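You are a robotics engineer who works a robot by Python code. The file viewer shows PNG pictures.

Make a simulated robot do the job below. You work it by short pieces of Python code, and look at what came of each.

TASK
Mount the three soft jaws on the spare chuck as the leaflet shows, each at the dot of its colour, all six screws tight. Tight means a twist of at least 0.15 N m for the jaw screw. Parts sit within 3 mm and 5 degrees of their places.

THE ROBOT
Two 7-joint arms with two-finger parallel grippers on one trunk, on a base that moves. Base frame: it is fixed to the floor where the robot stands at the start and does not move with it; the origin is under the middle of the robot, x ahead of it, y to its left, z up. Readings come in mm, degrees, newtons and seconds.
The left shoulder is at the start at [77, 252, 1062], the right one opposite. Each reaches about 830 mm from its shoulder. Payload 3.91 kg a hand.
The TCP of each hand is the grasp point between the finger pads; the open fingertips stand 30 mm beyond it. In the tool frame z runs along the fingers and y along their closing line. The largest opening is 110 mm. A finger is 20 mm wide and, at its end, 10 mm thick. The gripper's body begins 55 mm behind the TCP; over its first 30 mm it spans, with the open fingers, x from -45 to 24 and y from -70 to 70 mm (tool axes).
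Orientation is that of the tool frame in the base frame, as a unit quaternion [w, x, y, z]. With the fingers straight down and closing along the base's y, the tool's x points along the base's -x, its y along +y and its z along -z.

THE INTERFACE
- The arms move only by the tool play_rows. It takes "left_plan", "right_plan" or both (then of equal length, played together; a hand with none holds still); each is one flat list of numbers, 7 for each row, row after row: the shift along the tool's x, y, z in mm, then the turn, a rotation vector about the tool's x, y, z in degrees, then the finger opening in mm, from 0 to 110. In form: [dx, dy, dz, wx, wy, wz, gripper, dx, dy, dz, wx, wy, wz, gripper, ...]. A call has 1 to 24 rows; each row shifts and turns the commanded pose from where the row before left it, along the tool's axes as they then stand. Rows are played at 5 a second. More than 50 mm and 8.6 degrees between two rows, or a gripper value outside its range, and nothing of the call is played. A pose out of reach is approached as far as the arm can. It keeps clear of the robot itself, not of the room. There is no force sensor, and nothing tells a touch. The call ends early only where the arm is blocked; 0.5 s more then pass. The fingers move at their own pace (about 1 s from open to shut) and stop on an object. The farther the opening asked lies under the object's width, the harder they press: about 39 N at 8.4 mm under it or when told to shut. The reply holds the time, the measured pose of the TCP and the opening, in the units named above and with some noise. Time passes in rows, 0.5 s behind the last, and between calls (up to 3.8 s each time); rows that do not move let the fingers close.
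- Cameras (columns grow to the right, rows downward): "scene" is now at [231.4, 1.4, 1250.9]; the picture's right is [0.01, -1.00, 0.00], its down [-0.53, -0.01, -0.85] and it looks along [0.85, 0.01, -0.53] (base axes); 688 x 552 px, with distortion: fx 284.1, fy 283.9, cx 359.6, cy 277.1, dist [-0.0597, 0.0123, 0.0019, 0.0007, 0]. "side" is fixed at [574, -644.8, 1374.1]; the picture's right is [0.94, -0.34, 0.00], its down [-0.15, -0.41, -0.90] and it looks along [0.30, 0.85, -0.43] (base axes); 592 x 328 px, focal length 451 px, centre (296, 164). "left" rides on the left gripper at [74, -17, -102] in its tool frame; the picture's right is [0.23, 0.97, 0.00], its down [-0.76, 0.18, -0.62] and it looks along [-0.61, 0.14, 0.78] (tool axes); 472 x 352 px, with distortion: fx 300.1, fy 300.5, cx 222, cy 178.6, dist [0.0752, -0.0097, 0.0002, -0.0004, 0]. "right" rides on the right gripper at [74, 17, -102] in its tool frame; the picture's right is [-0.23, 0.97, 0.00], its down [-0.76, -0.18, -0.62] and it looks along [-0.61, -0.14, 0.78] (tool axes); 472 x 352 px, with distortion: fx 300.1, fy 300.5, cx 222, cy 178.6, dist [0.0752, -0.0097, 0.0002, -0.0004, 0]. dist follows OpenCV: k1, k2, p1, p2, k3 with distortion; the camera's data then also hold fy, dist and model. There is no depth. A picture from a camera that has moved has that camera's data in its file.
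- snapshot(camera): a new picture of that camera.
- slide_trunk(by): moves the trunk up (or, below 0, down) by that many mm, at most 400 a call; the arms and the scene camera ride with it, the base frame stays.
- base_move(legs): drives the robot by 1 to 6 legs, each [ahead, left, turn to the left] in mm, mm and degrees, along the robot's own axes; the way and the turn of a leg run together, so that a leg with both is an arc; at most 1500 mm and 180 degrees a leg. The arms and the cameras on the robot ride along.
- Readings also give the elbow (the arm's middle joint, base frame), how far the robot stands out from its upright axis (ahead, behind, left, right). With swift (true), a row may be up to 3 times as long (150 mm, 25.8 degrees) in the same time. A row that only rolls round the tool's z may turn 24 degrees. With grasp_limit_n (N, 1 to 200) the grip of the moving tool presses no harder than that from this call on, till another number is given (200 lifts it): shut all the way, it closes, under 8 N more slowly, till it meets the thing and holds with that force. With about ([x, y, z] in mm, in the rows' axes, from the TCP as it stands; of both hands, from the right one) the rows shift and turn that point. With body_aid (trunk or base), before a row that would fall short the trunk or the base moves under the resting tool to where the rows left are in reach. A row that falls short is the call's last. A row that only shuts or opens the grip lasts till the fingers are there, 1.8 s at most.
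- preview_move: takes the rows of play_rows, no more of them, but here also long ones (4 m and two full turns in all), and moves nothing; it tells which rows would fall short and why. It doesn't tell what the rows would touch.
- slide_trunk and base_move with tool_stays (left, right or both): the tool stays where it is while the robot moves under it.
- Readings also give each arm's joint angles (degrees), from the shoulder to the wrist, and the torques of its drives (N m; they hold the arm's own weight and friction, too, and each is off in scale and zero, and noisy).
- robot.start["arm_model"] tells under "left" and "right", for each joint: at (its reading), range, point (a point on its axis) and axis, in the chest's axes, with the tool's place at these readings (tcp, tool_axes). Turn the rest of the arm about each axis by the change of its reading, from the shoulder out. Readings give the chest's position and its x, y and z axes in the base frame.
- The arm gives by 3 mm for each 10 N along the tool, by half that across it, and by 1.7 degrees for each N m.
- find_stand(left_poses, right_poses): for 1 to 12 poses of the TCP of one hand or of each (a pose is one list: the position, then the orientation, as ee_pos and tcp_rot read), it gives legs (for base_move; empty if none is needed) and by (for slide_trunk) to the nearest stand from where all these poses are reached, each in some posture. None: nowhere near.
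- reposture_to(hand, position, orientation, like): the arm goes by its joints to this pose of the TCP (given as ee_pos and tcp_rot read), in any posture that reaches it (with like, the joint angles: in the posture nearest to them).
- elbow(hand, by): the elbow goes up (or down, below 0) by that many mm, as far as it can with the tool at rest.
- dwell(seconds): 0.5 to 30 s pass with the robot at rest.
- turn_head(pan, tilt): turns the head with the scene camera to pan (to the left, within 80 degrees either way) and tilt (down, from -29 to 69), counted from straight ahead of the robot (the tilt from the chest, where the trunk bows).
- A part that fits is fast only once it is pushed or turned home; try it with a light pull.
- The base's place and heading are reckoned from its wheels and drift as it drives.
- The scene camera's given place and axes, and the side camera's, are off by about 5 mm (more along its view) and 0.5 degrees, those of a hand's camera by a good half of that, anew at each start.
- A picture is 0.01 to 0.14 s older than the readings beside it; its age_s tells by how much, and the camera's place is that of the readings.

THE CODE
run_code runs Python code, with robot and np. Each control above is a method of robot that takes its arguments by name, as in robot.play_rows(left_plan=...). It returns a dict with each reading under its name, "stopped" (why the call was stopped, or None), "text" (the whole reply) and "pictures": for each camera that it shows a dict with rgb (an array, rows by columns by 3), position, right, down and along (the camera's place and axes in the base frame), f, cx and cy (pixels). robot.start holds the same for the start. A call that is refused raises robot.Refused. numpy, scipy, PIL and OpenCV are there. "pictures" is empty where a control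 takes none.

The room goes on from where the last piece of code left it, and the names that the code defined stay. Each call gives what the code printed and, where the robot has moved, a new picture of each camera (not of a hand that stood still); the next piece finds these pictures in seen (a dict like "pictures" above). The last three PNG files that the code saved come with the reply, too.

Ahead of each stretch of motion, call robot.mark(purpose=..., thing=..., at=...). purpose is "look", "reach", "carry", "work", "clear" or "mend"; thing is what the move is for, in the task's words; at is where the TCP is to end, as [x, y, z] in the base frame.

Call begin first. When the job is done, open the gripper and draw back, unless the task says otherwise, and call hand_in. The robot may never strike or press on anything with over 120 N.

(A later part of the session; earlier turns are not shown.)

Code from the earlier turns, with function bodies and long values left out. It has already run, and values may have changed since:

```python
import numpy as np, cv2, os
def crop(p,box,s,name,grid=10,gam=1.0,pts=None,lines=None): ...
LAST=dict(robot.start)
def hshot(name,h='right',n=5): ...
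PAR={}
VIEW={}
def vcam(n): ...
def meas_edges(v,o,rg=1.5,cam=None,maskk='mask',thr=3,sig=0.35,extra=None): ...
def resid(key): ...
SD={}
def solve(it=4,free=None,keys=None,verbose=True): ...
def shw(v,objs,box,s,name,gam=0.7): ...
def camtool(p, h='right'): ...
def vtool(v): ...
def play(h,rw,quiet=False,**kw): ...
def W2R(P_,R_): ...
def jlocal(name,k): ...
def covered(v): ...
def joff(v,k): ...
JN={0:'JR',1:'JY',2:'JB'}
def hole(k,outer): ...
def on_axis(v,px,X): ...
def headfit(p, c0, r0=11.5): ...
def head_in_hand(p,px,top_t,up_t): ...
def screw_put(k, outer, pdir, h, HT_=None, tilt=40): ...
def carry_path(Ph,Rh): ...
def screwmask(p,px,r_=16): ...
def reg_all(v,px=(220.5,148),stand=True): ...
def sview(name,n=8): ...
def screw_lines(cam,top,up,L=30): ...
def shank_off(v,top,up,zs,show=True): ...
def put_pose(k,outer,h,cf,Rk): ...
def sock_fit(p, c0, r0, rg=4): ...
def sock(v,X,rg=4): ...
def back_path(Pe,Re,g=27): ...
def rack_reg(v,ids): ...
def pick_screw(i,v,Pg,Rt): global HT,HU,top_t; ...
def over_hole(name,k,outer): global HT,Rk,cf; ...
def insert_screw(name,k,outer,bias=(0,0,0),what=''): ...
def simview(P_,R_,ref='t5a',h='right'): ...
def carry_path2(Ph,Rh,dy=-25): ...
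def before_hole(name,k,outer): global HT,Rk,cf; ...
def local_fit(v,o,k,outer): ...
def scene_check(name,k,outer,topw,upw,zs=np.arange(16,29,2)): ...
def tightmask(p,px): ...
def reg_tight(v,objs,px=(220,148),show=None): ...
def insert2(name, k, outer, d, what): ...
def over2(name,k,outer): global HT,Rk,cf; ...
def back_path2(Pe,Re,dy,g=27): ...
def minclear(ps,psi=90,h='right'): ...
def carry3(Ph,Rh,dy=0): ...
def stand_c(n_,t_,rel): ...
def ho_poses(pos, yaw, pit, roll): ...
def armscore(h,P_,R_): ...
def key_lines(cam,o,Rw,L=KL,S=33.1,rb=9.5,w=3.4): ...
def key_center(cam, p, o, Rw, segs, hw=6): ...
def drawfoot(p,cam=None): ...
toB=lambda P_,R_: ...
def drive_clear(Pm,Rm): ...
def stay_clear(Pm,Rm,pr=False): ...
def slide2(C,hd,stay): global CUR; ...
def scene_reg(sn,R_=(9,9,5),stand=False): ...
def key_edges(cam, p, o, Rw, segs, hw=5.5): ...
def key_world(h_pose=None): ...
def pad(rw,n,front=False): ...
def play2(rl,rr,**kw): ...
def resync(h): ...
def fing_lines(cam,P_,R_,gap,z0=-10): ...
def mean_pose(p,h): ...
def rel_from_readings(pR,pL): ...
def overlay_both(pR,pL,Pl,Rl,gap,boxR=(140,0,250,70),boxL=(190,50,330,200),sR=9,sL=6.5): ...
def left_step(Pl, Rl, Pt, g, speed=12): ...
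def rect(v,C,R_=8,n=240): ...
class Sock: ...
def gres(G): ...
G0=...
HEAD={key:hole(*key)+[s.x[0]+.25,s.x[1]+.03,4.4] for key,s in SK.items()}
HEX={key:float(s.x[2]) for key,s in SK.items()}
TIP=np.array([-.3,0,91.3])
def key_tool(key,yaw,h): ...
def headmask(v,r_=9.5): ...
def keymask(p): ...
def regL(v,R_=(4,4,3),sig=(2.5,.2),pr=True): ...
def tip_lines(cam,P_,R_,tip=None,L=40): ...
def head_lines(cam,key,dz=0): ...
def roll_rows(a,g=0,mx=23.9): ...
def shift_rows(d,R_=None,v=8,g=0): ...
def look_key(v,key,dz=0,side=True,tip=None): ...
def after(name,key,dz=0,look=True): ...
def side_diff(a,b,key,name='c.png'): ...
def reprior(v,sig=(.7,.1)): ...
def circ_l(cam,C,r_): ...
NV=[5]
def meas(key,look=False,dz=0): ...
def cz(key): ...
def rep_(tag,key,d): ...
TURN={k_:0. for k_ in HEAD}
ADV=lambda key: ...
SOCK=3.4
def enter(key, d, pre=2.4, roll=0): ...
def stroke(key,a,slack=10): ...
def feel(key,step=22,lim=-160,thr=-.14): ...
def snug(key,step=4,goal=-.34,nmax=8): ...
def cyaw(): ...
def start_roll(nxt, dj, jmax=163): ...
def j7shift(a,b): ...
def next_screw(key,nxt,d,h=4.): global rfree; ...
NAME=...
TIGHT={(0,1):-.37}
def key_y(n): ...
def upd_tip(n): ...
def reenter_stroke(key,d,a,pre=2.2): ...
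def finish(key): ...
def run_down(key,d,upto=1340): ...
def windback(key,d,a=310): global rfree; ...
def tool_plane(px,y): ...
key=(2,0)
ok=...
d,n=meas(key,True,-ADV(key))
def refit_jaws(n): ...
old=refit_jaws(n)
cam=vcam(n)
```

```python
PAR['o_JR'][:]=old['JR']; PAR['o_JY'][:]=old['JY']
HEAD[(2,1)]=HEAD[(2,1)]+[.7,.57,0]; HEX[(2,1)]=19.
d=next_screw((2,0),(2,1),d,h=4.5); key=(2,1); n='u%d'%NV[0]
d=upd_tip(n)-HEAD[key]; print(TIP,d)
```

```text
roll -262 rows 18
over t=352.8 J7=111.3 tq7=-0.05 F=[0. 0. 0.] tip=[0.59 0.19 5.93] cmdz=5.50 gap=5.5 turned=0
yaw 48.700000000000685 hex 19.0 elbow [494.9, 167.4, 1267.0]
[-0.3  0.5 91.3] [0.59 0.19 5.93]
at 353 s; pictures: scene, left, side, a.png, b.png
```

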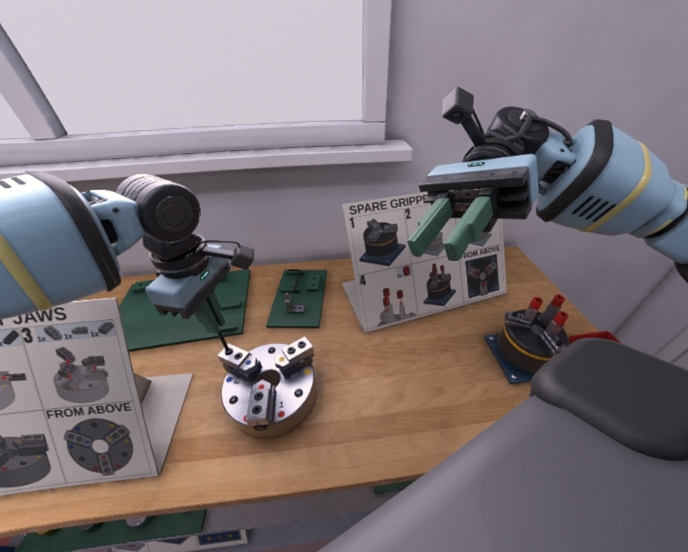

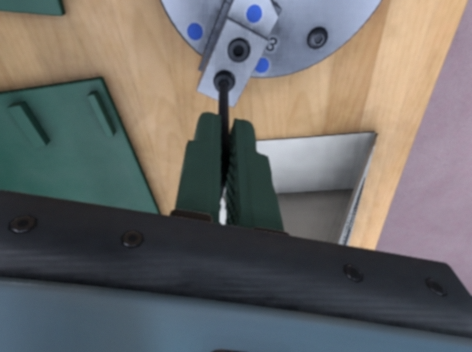

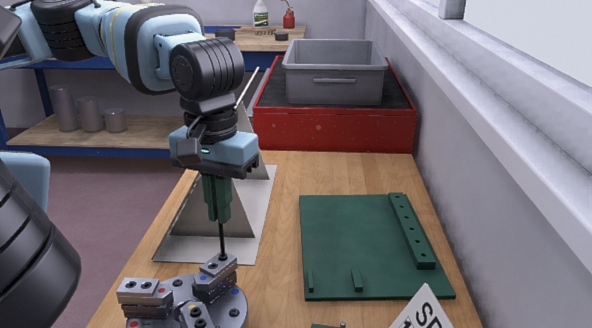

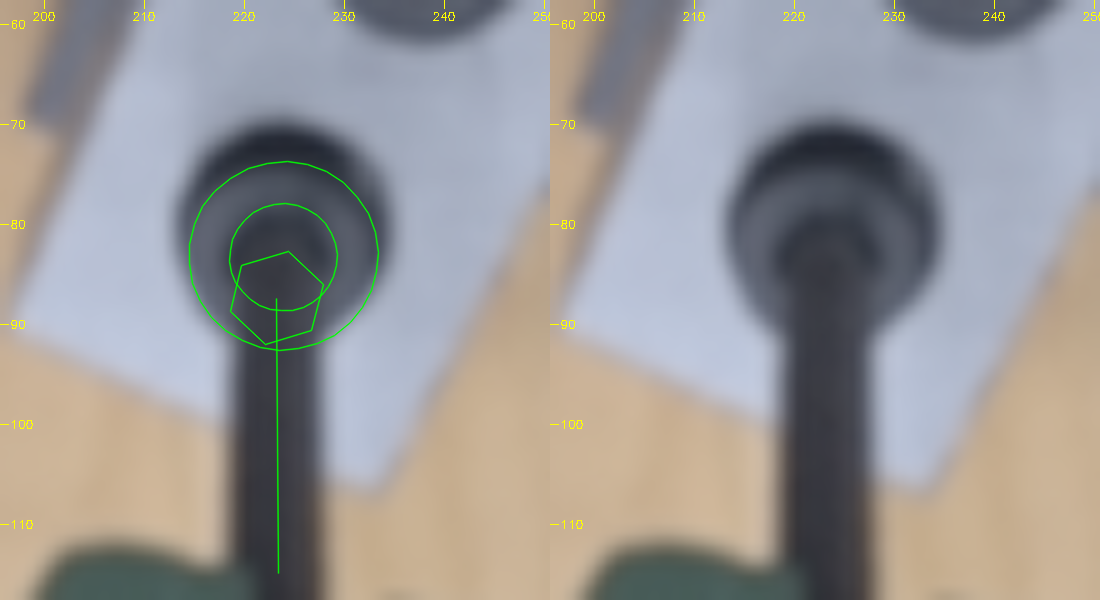

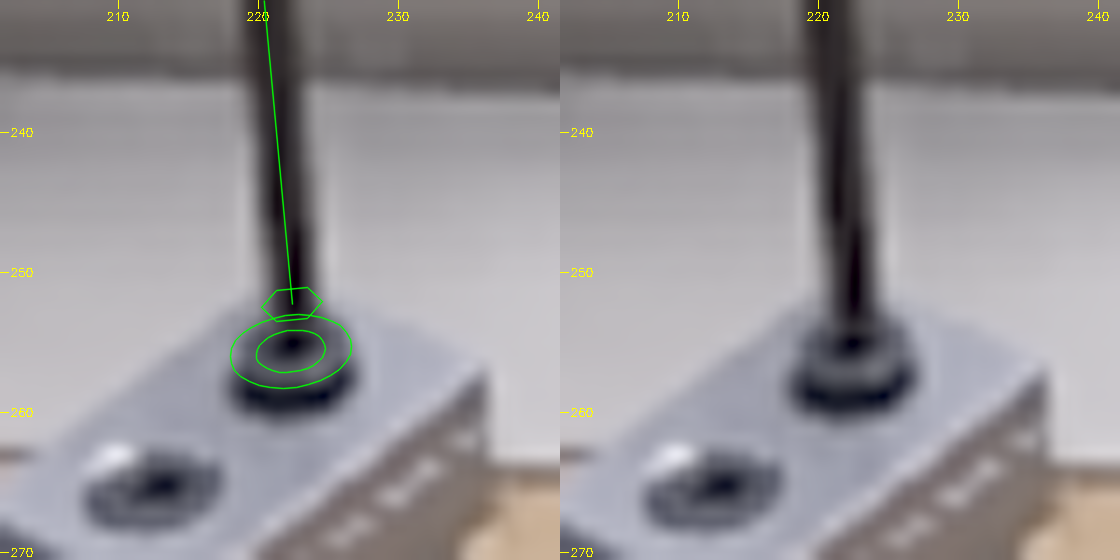

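```python
ok,d=run_down(key,np.array([.42,.25,d[2]]),1395)
if ok: ok=finish(key); print('tight',ok)
d,n=meas(key,True,-ADV(key)); rep_('now',key,d)
```

```text
in t=353.9 J7=111.3 tq7=-0.05 F=[ 0.87  0.08 -7.24] tip=[ 0.18  0.   -2.62] cmdz=-6.23 gap=5.5 turned=0
turn t=356.7 J7=-161.8 tq7=-0.02 F=[-4.07  1.88 -3.04] tip=[-0.01 -0.36 -4.04] cmdz=-6.23 gap=5.5 turned=264
back t=360.5 J7=145.8 tq7=-0.05 F=[0. 0. 0.] tip=[-0.14 -0.17  2.34] cmdz=2.49 gap=5.5 turned=264
turn t=364.3 J7=-161.9 tq7=0.01 F=[-4.84 -0.27 -1.82] tip=[-0.02 -0.4  -5.09] cmdz=-6.27 gap=5.5 turned=564
back t=367.8 J7=145.9 tq7=-0.03 F=[0. 0. 0.] tip=[-0.1  -0.17  1.63] cmdz=1.44 gap=5.5 turned=564
turn t=371.8 J7=-161.9 tq7=-0.04 F=[-4.04 -0.07 -2.06] tip=[ 0.01 -0.47 -6.26] cmdz=-7.64 gap=5.5 turned=864
back t=375.3 J7=145.7 tq7=-0.03 F=[0. 0. 0.] tip=[ 0.24 -0.07  0.72] cmdz=0.40 gap=5.5 turned=864
turn t=379.0 J7=-162.0 tq7=-0.05 F=[-4.26  0.69 -0.85] tip=[ 0.17 -0.43 -7.55] cmdz=-8.81 gap=5.5 turned=1164
back t=382.5 J7=146.0 tq7=0.03 F=[0. 0. 0.] tip=[-0.47 -0.11 -0.02] cmdz=-0.64 gap=5.5 turned=1164
turn t=386.0 J7=-93.0 tq7=-0.05 F=[-3.12  0.81 -1.06] tip=[ 0.84 -0.62 -8.57] cmdz=-10.16 gap=5.5 turned=1395
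  step turned=1417 J7=-114.6 tq7=-0.05 gap=5.5
  step turned=1439 J7=-136.1 tq7=-0.19 gap=5.5
  snug turned=1455 J7=-151.8 tq7=-0.36 gap=5.6
tight True
now t=387.8 J7=-151.8 tq7=-0.36 F=[-4.48  0.11 -1.19] tip=[ 0.52 -0.07 -8.5 ] cmdz=-10.16 gap=5.6 turned=1455
at 388 s; pictures: scene, left, side, a.png, b.png
```

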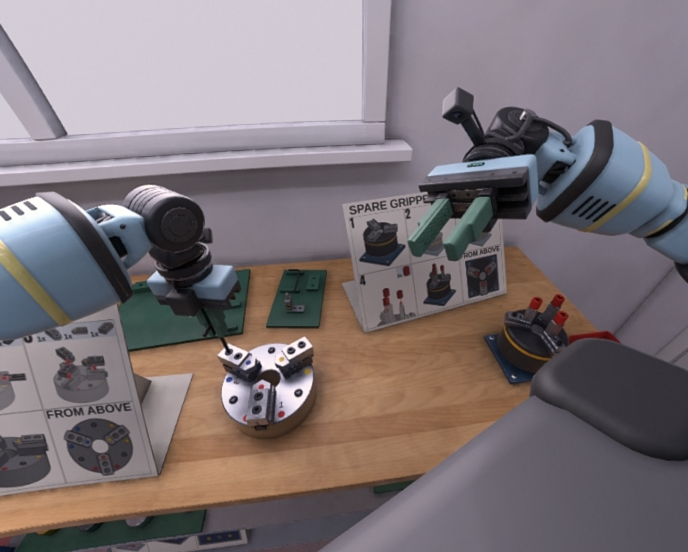

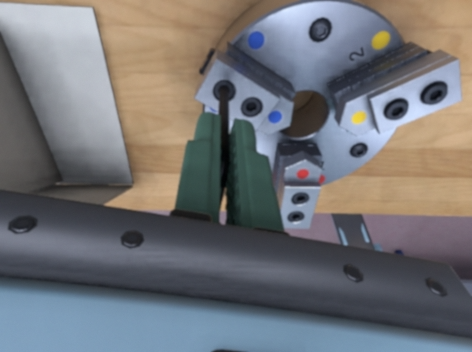

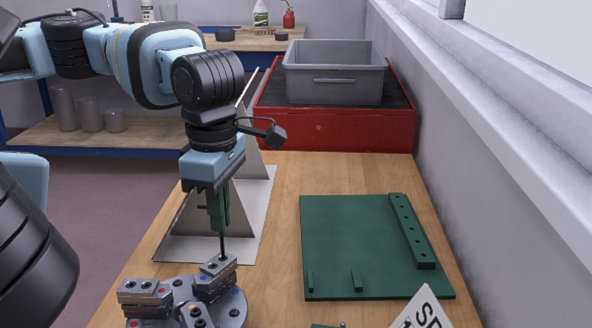

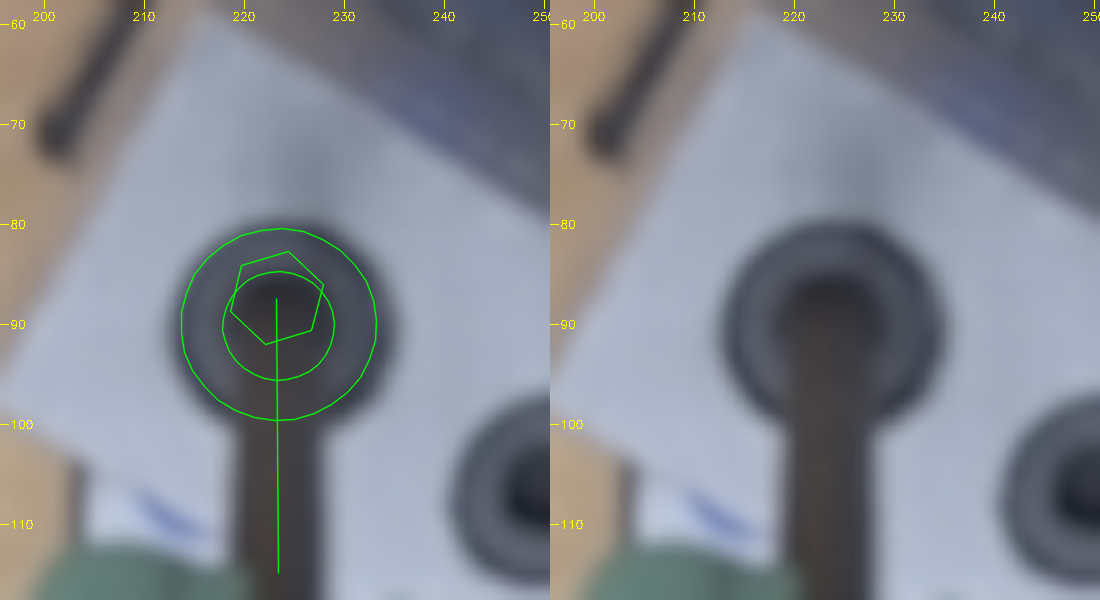

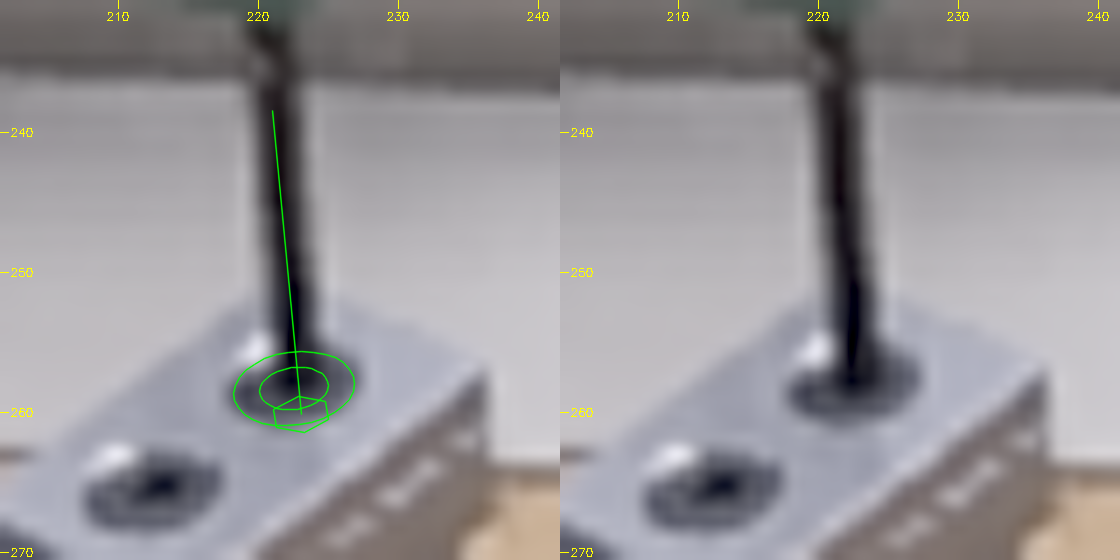

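```python
import inspect
nxt=(1,0); print(start_roll(nxt,j7shift(key,nxt)), j7shift(key,nxt))
d=next_screw(key,nxt,d,h=5); key=nxt; n='u%d'%NV[0]; d=upd_tip(n)-HEAD[key]; print(d,TIP,LAST['left_joint angles'])
```

```text
-286.0628627596278 10.337917684021448
roll -286 rows 23
over t=392.8 J7=139.9 tq7=0.02 F=[0. 0. 0.] tip=[ 0.73 -0.73  4.66] cmdz=5.00 gap=5.5 turned=0
yaw 69.76286275962929 hex 40.062862759628565 elbow [478.4, 86.1, 1290.6]
[ 0.76 -0.75  4.66] [-0.3   0.47 91.3 ] [126.0, -8.2, -109.4, 66.9, 115.0, -77.8, 139.9]
at 393 s; pictures: scene, left, side, a.png, b.png
```

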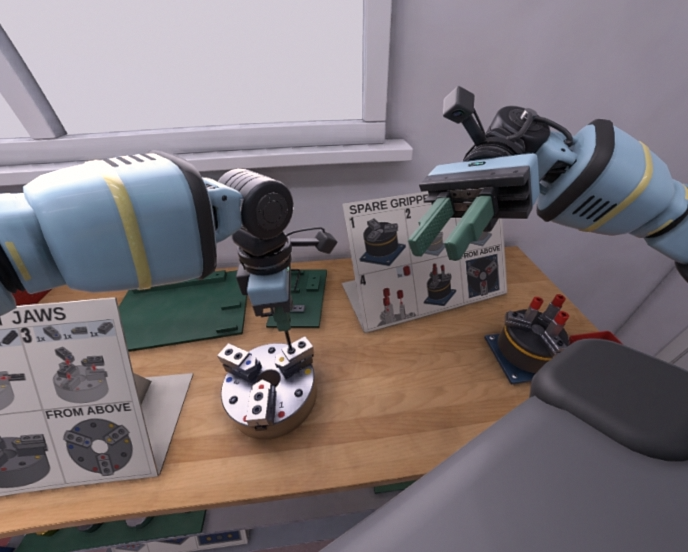

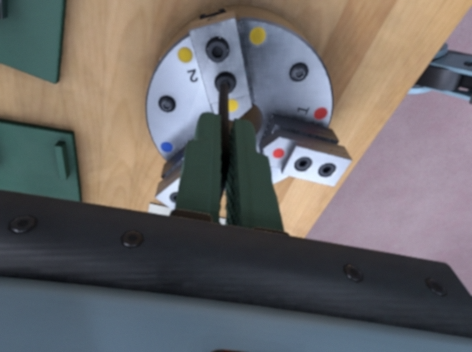

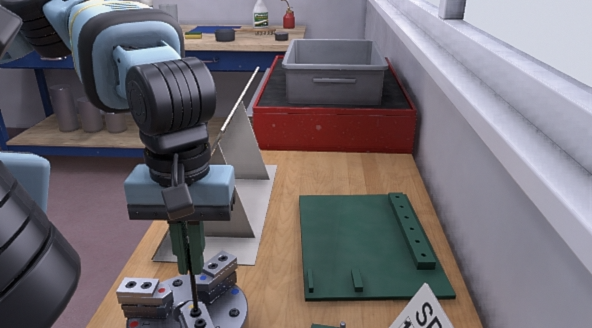

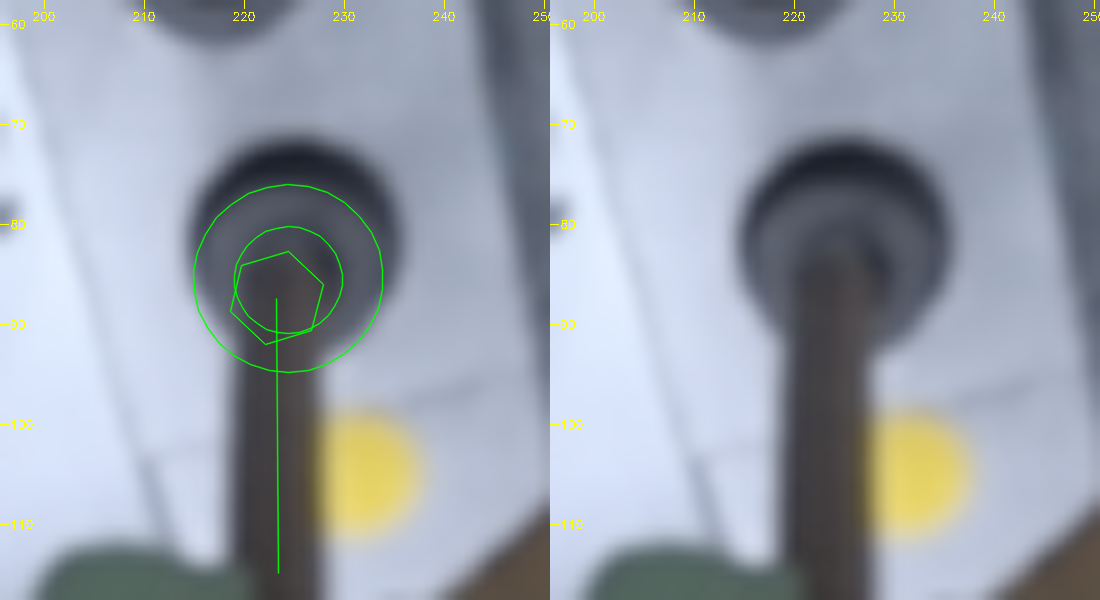

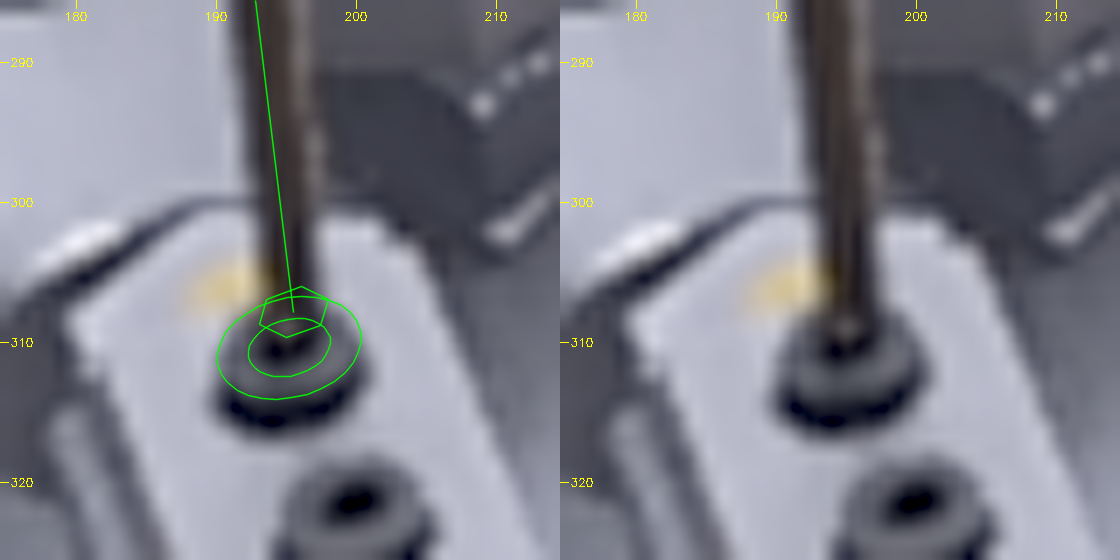

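```python
ok,d=run_down(key,d,1395); print(ok)
if ok:
    ok=finish(key); print('finish',ok)
d,n=meas(key,True,-ADV(key)); rep_('now',key,d)
```

```text
in t=393.7 J7=140.2 tq7=0.02 F=[-0.63 -0.61 -2.75] tip=[-0.29  0.21 -4.84] cmdz=-5.46 gap=5.5 turned=0
turn t=396.8 J7=-159.7 tq7=-0.01 F=[-4.29 -2.45  0.82] tip=[-0.24 -0.43 -4.5 ] cmdz=-5.46 gap=5.5 turned=293
back t=400.3 J7=146.6 tq7=0.04 F=[0. 0. 0.] tip=[-0.14  0.1   1.42] cmdz=2.39 gap=5.5 turned=293
turn t=404.2 J7=-159.9 tq7=-0.04 F=[-5.09 -1.03  1.8 ] tip=[-0.21 -0.42 -4.35] cmdz=-5.55 gap=5.5 turned=593
unexpected 1.9555555555555555
False
now t=404.2 J7=-159.9 tq7=-0.04 F=[-5.09 -1.03  1.8 ] tip=[-0.21 -0.41 -4.35] cmdz=-5.55 gap=5.5 turned=593
at 404 s; pictures: scene, left, side, a.png, b.png
```

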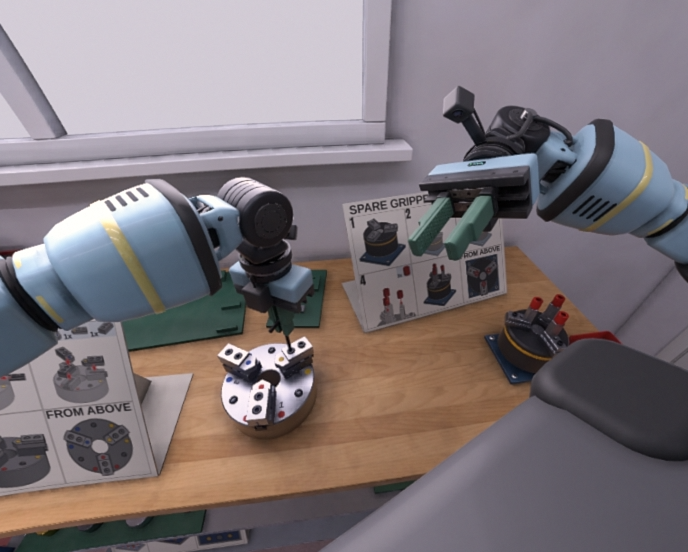

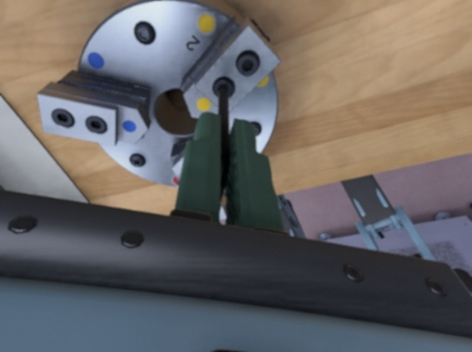

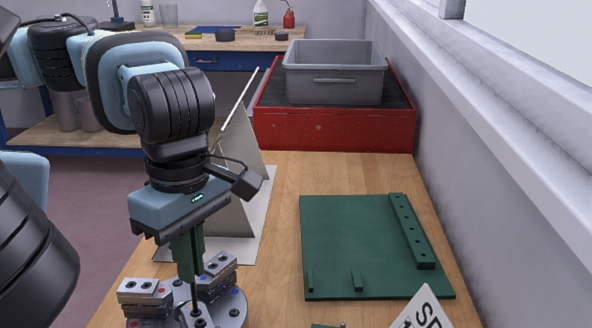

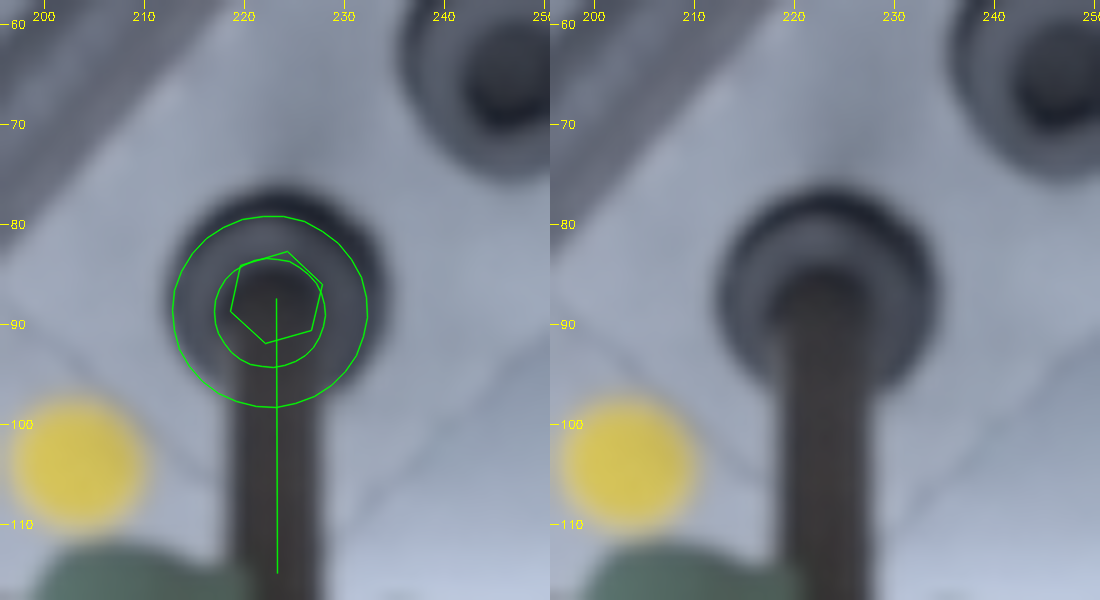

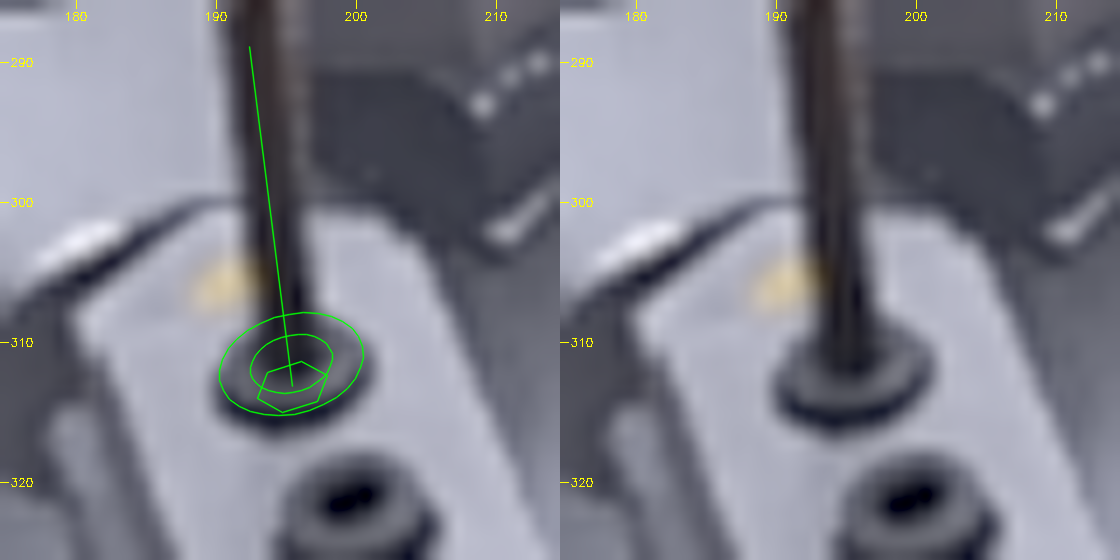

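```python
def run_down2(key,d,upto=1395,pre=2.6):
    robot.mark(purpose='work',thing='tighten the '+NAME[key],at=[float(x) for x in W2R(*key_tool(key,0,-8.4))[0]])
    while TURN[key]<upto:
        if abs(d[2]+ADV(key)+SOCK)>1.3 or LAST['left_joint torques'][6]<-.12: print('unexpected',ADV(key)); return False,d
        d=windback(key,d)
        if np.hypot(d[0],d[1])>1.6 or d[2]+ADV(key)<1.0: print('off'); return False,d
        d=reenter_stroke(key,d,min(310,upto-TURN[key]+10),pre=pre)
    return True,d
ok,d=run_down2(key,d,1380); print(ok)
if ok:
    ok=finish(key); print('finish',ok)
d,n=meas(key,True,-ADV(key)); rep_('now',key,d)
```

```text
back t=407.7 J7=146.8 tq7=0.03 F=[0. 0. 0.] tip=[-0.53  0.95  0.64] cmdz=1.34 gap=5.5 turned=593
turn t=411.6 J7=-160.0 tq7=-0.04 F=[-4.61  0.54 -5.26] tip=[ 0.29 -1.75 -2.24] cmdz=-7.26 gap=5.5 turned=893
unexpected 2.9972222222222222
False
now t=411.6 J7=-160.0 tq7=-0.04 F=[-4.61  0.54 -5.26] tip=[ 0.29 -1.75 -2.24] cmdz=-7.26 gap=5.5 turned=893
at 412 s; pictures: scene, side, a.png, b.png
```

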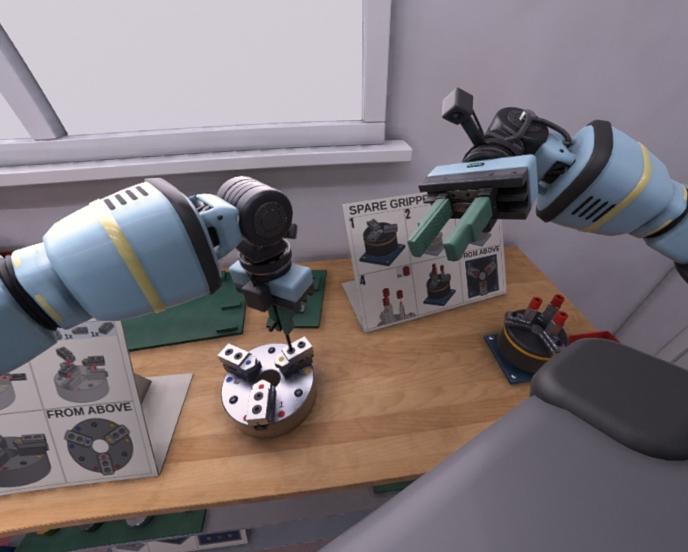

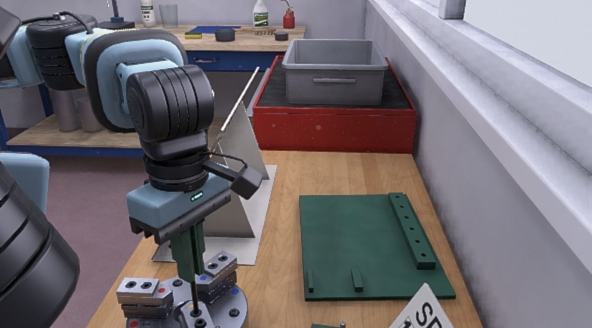

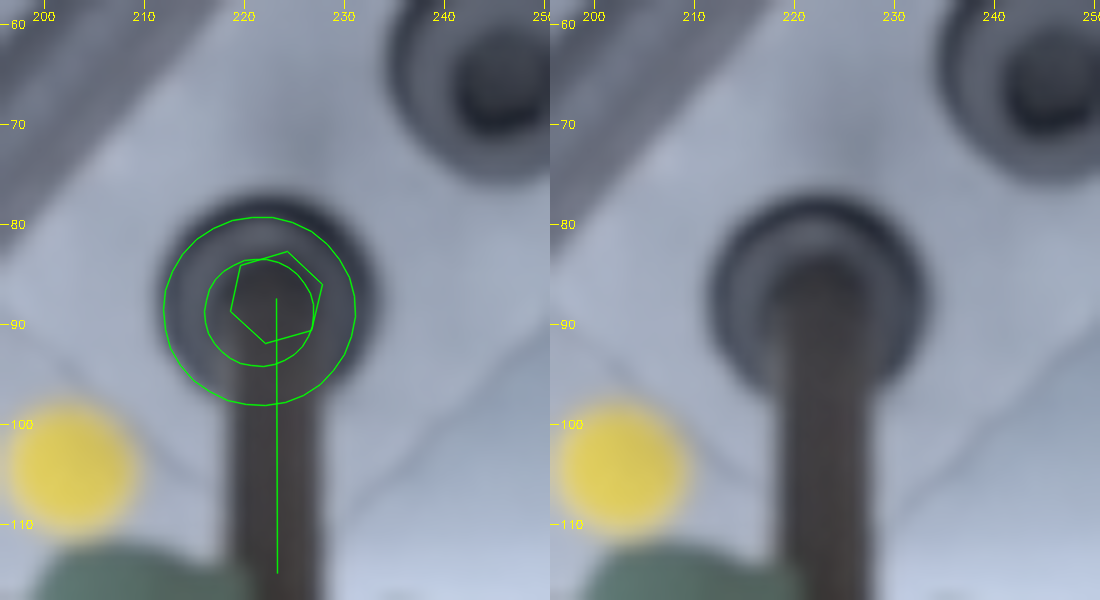

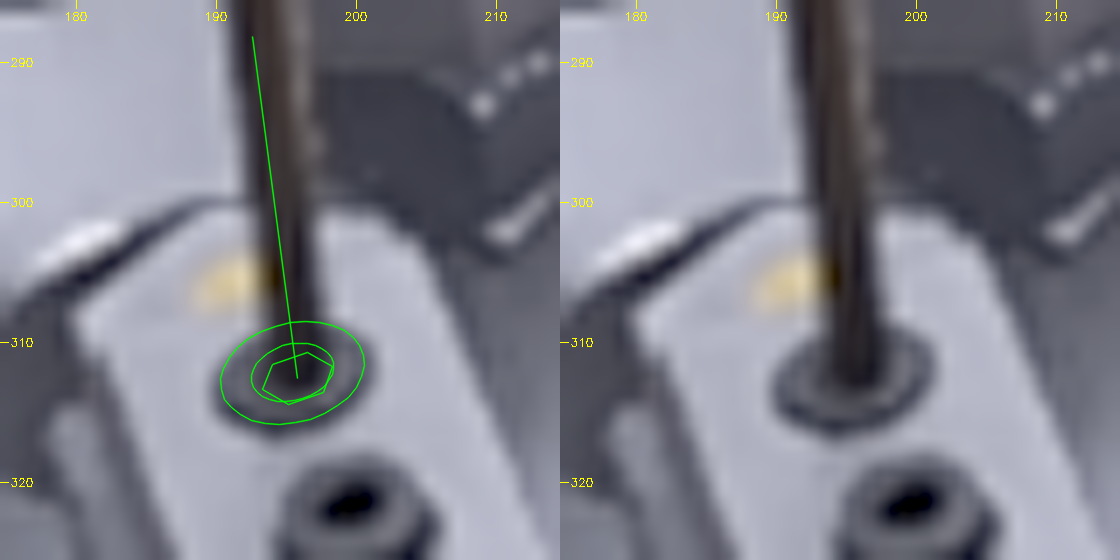

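```python
for i in range(NV[0]-7,NV[0]+1):
    nm='u%d'%i; p=VIEW[nm]
    Pv,Rv_=vtool(nm)
    print(nm, np.round(PAR['v_'+nm],2), np.round(SD.get('v_'+nm,0),2), np.round(Pv+Rv_@TIP-HEAD[key],2), np.round(p['cmd'][0],2), [k for k in p.keys()][:20] if i==NV[0] else '')
print(LAST['left_ee_pos'],LAST['left_tcp_rot'] if 'left_tcp_rot' in LAST else LAST.keys())
```

```text
u58 [ 0.97 -0.55 -0.02 -0.14  0.03 -0.08] [0.25 0.35 0.16 0.08 0.06 0.04] [-0.29  0.21 -4.84] [ 609.42 -191.34 1039.2 ] 
u59 [ 0.41  1.61 -1.03  0.05 -0.07 -0.12] [0.3  0.29 0.2  0.07 0.07 0.04] [-0.24 -0.43 -4.5 ] [ 609.42 -191.34 1039.2 ] 
u60 [ 1.45 -1.11  0.6  -0.19 -0.26 -0.03] [0.26 0.4  0.18 0.09 0.06 0.04] [-0.14  0.1   1.42] [ 609.42 -191.34 1047.05] 
u61 [ 1.67  0.91 -0.11  0.12 -0.06 -0.15] [0.31 0.29 0.2  0.07 0.07 0.04] [-0.21 -0.42 -4.35] [ 609.42 -191.34 1039.11] 
u62 [ 1.66  0.9  -0.11  0.11 -0.06 -0.15] [0.31 0.29 0.2  0.07 0.07 0.04] [-0.21 -0.41 -4.35] [ 609.42 -191.34 1039.11] 
u63 [ 2.25 -0.34 -0.39 -0.2  -0.33 -0.11] [0.27 0.4  0.18 0.09 0.06 0.04] [-0.53  0.95  0.64] [ 609.42 -191.34 1046.  ] 
u64 [ 1.68 -0.27 -0.26  0.16 -0.1  -0.07] [0.31 0.29 0.2  0.07 0.07 0.04] [ 0.29 -1.75 -2.24] [ 609.95 -192.29 1037.4 ] 
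u65 [ 1.68 -0.26 -0.26  0.16 -0.1  -0.07] [0.31 0.29 0.2  0.07 0.07 0.04] [ 0.29 -1.75 -2.24] [ 609.95 -192.29 1037.4 ] ['position', 'right', 'down', 'along', 'f', 'cx', 'cy', 'fy', 'dist', 'model', 'age_s', 'rgb', 'f32', 'tool', 'gap', 'base', 'hand', 'cmd', 'cam', 'stand']
[608.6, -190.6, 1041.7] [0.002, 0.894, -0.448, 0.001]
at 412 s; pictures: none, as the robot has not moved
```

```python
for i in range(NV[0]-8,NV[0]+1):
    nm='u%d'%i; p=VIEW[nm]
    Pv,Rv_=vtool(nm); Pr,Rr=p['tool']; Pc,Rc=p['cmd']
    print(nm,'cam',np.round(Pv+Rv_@TIP-HEAD[key],2),'read-cmd',np.round(Pr+Rr@TIP-Pc-Rc@TIP,2),'camtool-cmd',np.round(camtool(p,'left')[0]+camtool(p,'left')[1]@TIP-Pc-Rc@TIP,2),'fit-read',np.round(Pv+Rv_@TIP-Pr-Rr@TIP,2))
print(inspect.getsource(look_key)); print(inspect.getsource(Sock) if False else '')
old=refit_jaws('u65')
for o in old: PAR['o_'+o][:]=old[o]
ims=[]
from PIL import Image
for nm in ['u59','u62','u65']:
    a=VIEW[nm]['f32'] if 'f32' in VIEW[nm] else VIEW[nm]['rgb']
    a=np.clip(np.asarray(a,float)[50:125,195:265]*1.6,0,255).astype(np.uint8)
    ims.append(np.asarray(Image.fromarray(a).resize((490,525),Image.BICUBIC)))
Image.fromarray(np.hstack(ims)).save('a.png')
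```

```text
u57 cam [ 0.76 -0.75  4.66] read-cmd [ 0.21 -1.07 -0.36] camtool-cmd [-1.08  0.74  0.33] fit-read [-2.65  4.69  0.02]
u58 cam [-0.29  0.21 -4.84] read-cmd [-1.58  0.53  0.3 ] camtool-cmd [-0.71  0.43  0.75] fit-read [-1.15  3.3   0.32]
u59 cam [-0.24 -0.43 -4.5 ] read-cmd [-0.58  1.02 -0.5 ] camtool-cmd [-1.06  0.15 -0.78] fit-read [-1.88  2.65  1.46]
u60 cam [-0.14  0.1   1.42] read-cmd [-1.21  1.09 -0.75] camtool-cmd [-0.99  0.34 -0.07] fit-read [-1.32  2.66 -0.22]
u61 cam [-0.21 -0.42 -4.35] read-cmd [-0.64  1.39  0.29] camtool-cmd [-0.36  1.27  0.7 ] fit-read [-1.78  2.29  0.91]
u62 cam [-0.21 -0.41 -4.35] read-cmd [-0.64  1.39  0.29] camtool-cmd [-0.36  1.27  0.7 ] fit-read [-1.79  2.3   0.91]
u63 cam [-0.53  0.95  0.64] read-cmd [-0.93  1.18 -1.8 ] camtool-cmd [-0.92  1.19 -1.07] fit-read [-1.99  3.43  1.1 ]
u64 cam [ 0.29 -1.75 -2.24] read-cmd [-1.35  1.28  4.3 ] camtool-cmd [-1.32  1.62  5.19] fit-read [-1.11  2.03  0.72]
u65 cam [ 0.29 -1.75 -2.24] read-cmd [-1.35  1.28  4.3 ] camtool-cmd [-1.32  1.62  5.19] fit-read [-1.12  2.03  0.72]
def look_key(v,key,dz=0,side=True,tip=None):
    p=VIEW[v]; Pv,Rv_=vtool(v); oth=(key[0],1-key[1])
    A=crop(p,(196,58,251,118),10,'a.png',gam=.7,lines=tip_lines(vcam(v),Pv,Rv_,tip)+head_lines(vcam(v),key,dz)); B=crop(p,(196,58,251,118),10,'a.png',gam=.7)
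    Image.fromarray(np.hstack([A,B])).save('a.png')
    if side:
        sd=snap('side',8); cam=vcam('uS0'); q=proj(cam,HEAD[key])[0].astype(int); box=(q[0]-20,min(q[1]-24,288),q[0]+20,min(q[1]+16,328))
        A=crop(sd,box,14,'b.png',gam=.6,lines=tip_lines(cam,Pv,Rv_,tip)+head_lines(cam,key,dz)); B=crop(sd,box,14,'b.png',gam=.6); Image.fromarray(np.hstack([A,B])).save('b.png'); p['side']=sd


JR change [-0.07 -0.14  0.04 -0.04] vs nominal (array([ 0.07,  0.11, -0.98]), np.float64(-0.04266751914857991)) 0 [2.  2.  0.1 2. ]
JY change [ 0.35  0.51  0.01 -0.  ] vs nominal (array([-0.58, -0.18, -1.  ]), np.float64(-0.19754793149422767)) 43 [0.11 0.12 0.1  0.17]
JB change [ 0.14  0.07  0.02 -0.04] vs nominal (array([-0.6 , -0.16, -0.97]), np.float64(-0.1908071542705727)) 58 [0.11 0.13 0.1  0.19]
at 412 s; pictures: a.png
```

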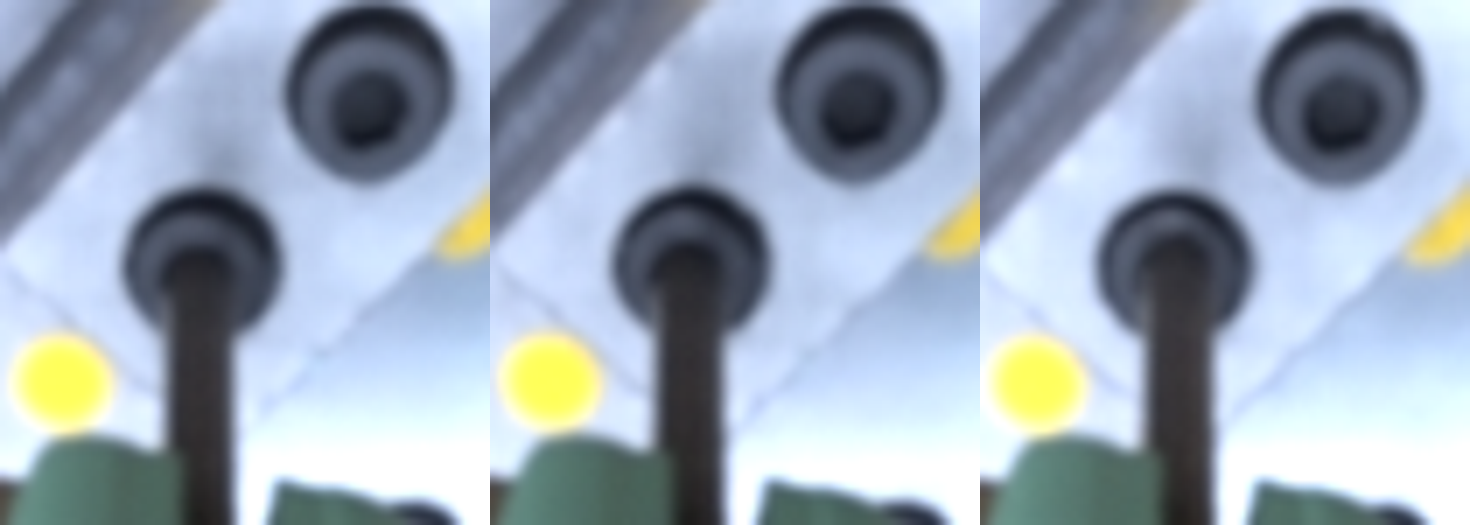

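```python
from scipy import ndimage as ndi
S=[VIEW[k]['side'] for k in ['u57','u62','u65']]
def gray(p): 
    a=np.asarray(p['f32'] if 'f32' in p else p['rgb'],float); return a.mean(2)
ims=[]
for s in S:
    g=gray(s); c=g[300:328,183:209]; c=(c/ c.max())**.6*255
    ims.append(np.asarray(Image.fromarray(c.astype(np.uint8)).resize((26*18,28*18),Image.BICUBIC)))
    print(np.round(g[308:320,193:198].mean(1),1))
Image.fromarray(np.hstack(ims)).save('a.png')
for nm in ['u59','u62','u65']:
    g=gray(VIEW[nm]); x0={'u59':224,'u62':224,'u65':223}[nm]
    print(nm,np.round(g[73:88,x0-1:x0+2].mean(1),0))
import pydoc
print([m for m in dir(Sock) if not m.startswith('__')])
print(G0)
```

```text
[ 25.7  25.5  13.   17.6  40.5  41.4  20.1   5.5  18.9  76.8 126.5 121.6]
[ 26.   21.   17.9  15.4  22.   40.4  40.6  12.5  30.7  90.6 122.6 110.2]
[ 32.9  31.4  21.7  18.5  16.3  21.3  39.4  38.   35.   92.1 122.5 106.8]
u59 [106. 105.  98.  75.  43.  21.  21.  33.  48.  53.  52.  46.  32.  23.  24.]
u62 [103. 100.  91.  66.  34.  19.  27.  42.  50.  51.  46.  34.  23.  21.  23.]
u65 [118. 120. 119. 101.  66.  32.  33.  51.  59.  53.  39.  29.  28.  29.  31.]
['basis', 'fit', 'res']
[6.13 3.7  3.46 0.69]
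at 412 s; pictures: a.png
```

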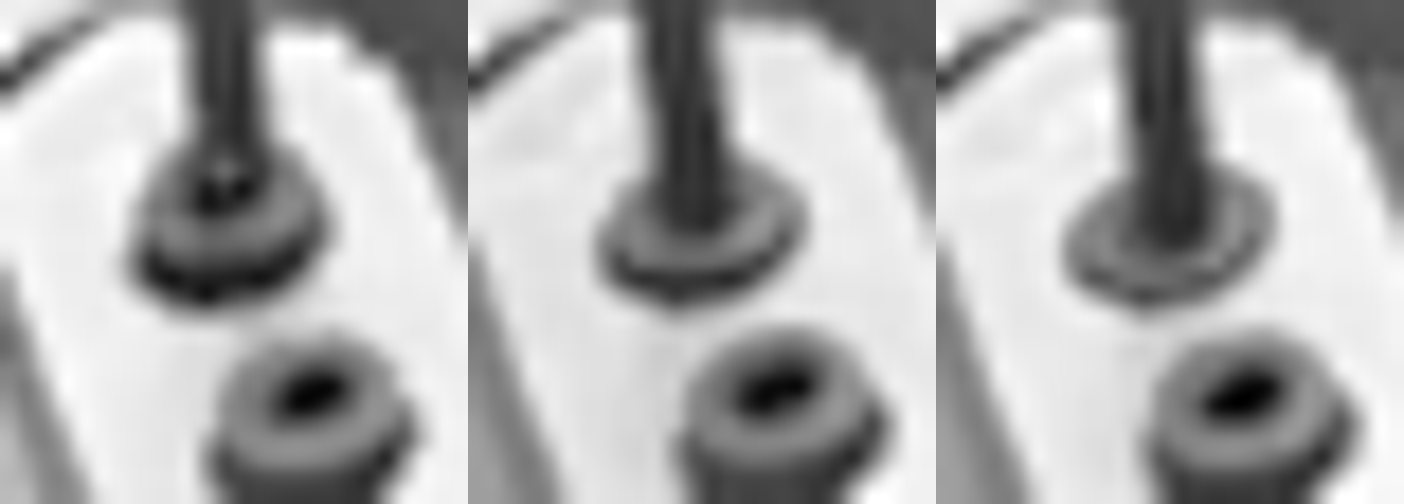

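```python
robot.mark(purpose='mend',thing='hex key back into the socket of the '+NAME[key],at=[float(x) for x in W2R(*key_tool(key,0,14))[0]])
lift=14.5-cz(key)
play('left',np.r_[shift_rows([0,0,7.5],v=7.5),shift_rows([-.2,1.2,lift-7.5],v=7.5),roll_rows(-305)],quiet=True); rfree=LAST
d,n=meas(key,True,-ADV(key)); rep_('back',key,d); print(cyaw(),HEX[key])
old=refit_jaws(n)
for k_,dz in (((1,0),-3.0),((1,1),0)):
    s_=Sock(VIEW[n],vcam(n),HEAD[k_]+[0,0,dz]); print(k_,s_.fit(G0,(0,0)))
```

```text
back t=415.3 J7=140.5 tq7=-0.03 F=[0. 0. 0.] tip=[ 0.22  1.07 13.41] cmdz=14.50 gap=5.5 turned=893
71.56286275962938 40.062862759628565
JR change [-0.05  0.05  0.04 -0.08] vs nominal (array([ 0.01,  0.29, -0.98]), np.float64(-0.08478209934241931)) 38 [0.15 0.16 0.1  0.26]
JY change [ 0.52  0.69  0.02 -0.37] vs nominal (array([-0.42, -0.37, -0.98]), np.float64(-0.5670445775738813)) 40 [0.11 0.13 0.1  0.18]
JB change [0.32 0.29 0.01 0.11] vs nominal (array([-0.88, -0.23, -0.98]), np.float64(-0.0482131595033195)) 8 [0.26 0.35 0.1  1.17]
(1, 0) (array([ 0.12,  0.33, 55.14]), np.float64(0.06035235072285672))
(1, 1) (array([-0.4 ,  0.36, 29.69]), np.float64(0.02882112064914683))
at 415 s; pictures: scene, left, side, a.png, b.png
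```

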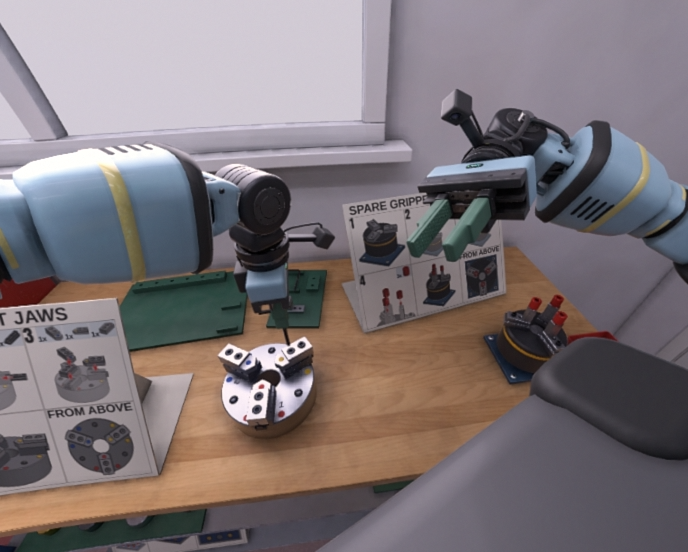

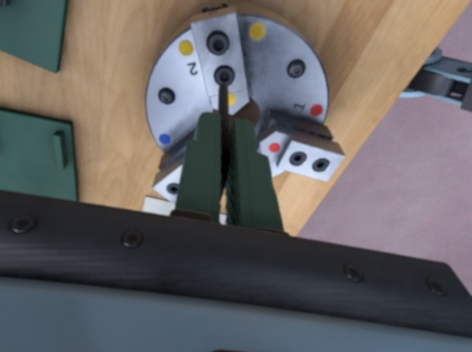

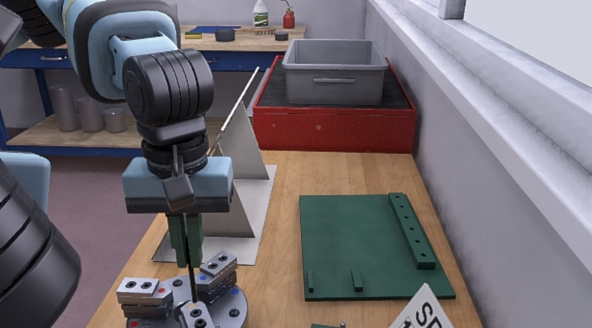

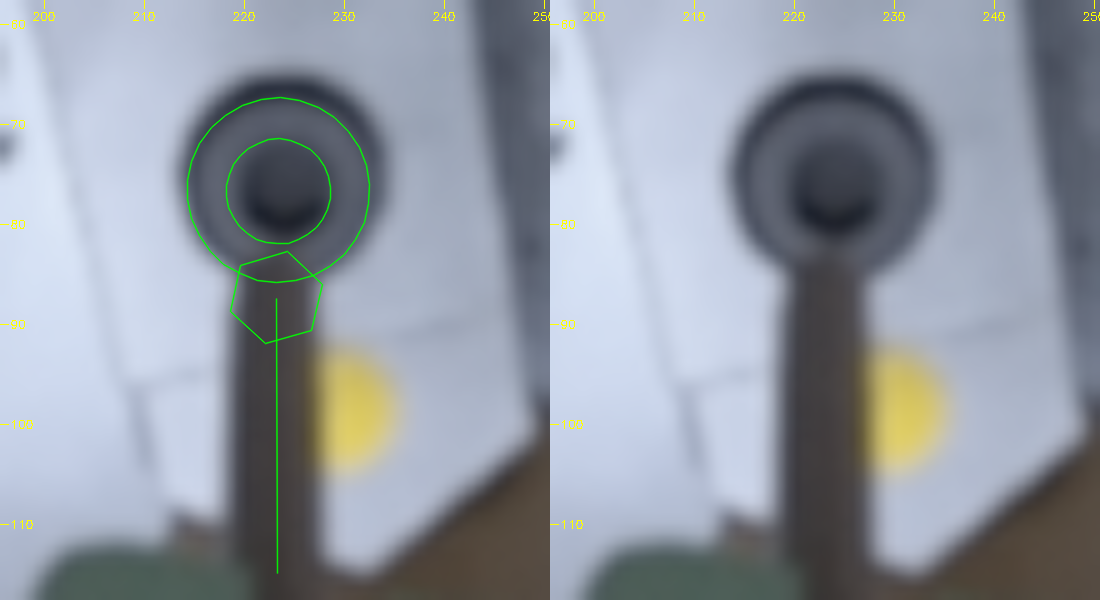

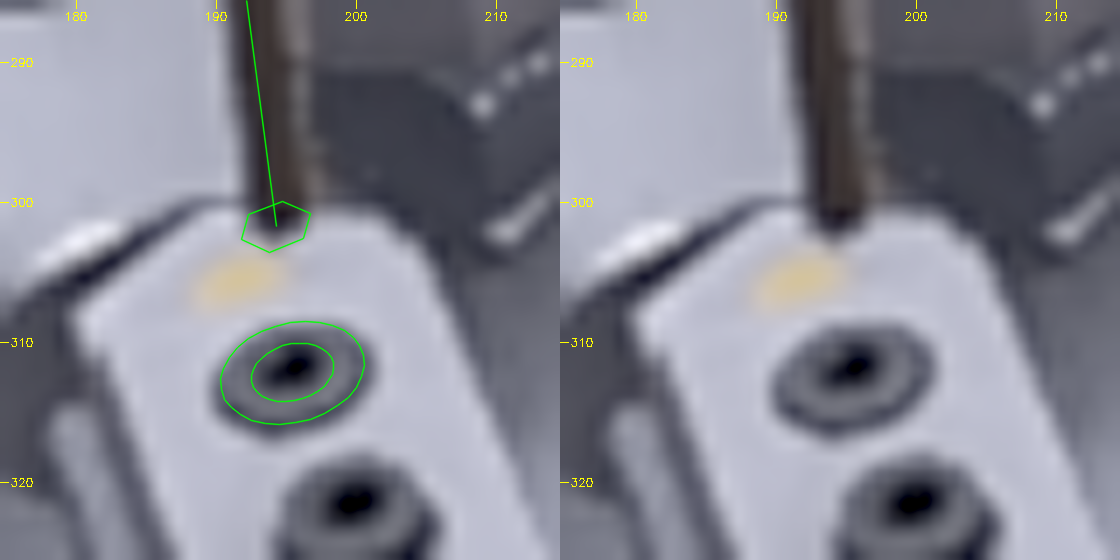

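```python
p=hshot('tmpq','left',16)
for Rm in (4.2,4.6,5.0):
  for dz in (-3.0,):
    for pp in (VIEW[n],p):
        q=dict(pp); m=np.zeros(pp['rgb'].shape[:2],bool); m[82:,216:231]=True; q['mask']=m; q['usemask']=True
        s_=Sock(q,vcam(n),HEAD[key]+[0,0,dz],Rm=Rm); print(Rm,dz,s_.fit(G0,(0,0)))
s_=Sock(q,vcam(n),HEAD[key]+[0,0,-3],Rm=4.8); s_.fit(G0,(0,0))
print([(th,round(float(np.sqrt(np.mean(s_.res(s_.x[0],s_.x[1],th,G0)**2))),4)) for th in range(0,60,5)])
for Rm in (4.6,5.2):
    s2=Sock(p,vcam(n),HEAD[(1,1)],Rm=Rm); print('outer',s2.fit(G0,(0,0)))
g=p['f32'][35:90,205:240].mean(2); g=np.clip((g-15)/(75-15),0,1)*255
Image.fromarray(g.astype(np.uint8)).resize((35*16,55*16),Image.BICUBIC).save('a.png')
Pv,Rv_=vtool(n); print(Pv+Rv_@TIP-HEAD[key], key_y(n))
```

```text
4.2 -3.0 (array([-0.42,  0.03, 43.05]), np.float64(0.03858513769328247))
4.2 -3.0 (array([-0.43,  0.08, 48.07]), np.float64(0.034879336896149256))
4.6 -3.0 (array([-0.43,  0.07, 47.51]), np.float64(0.03586767244642325))
4.6 -3.0 (array([-0.4 ,  0.09, 49.01]), np.float64(0.033232749215651496))
5.0 -3.0 (array([-0.39,  0.09, 49.24]), np.float64(0.033986504604390934))
5.0 -3.0 (array([-0.38,  0.1 , 49.24]), np.float64(0.03217547615728182))
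[(0, 0.0413), (5, 0.0416), (10, 0.045), (15, 0.0473), (20, 0.0471), (25, 0.0454), (30, 0.0431), (35, 0.041), (40, 0.0372), (45, 0.0353), (50, 0.0364), (55, 0.0344)]
outer (array([-0.46,  0.25, 28.27]), np.float64(0.03204766226391554))
outer (array([-0.39,  0.36, 30.05]), np.float64(0.028493939075857243))
[ 0.6   1.29 13.66] 0.32499999999998064
at 415 s; pictures: a.png
```

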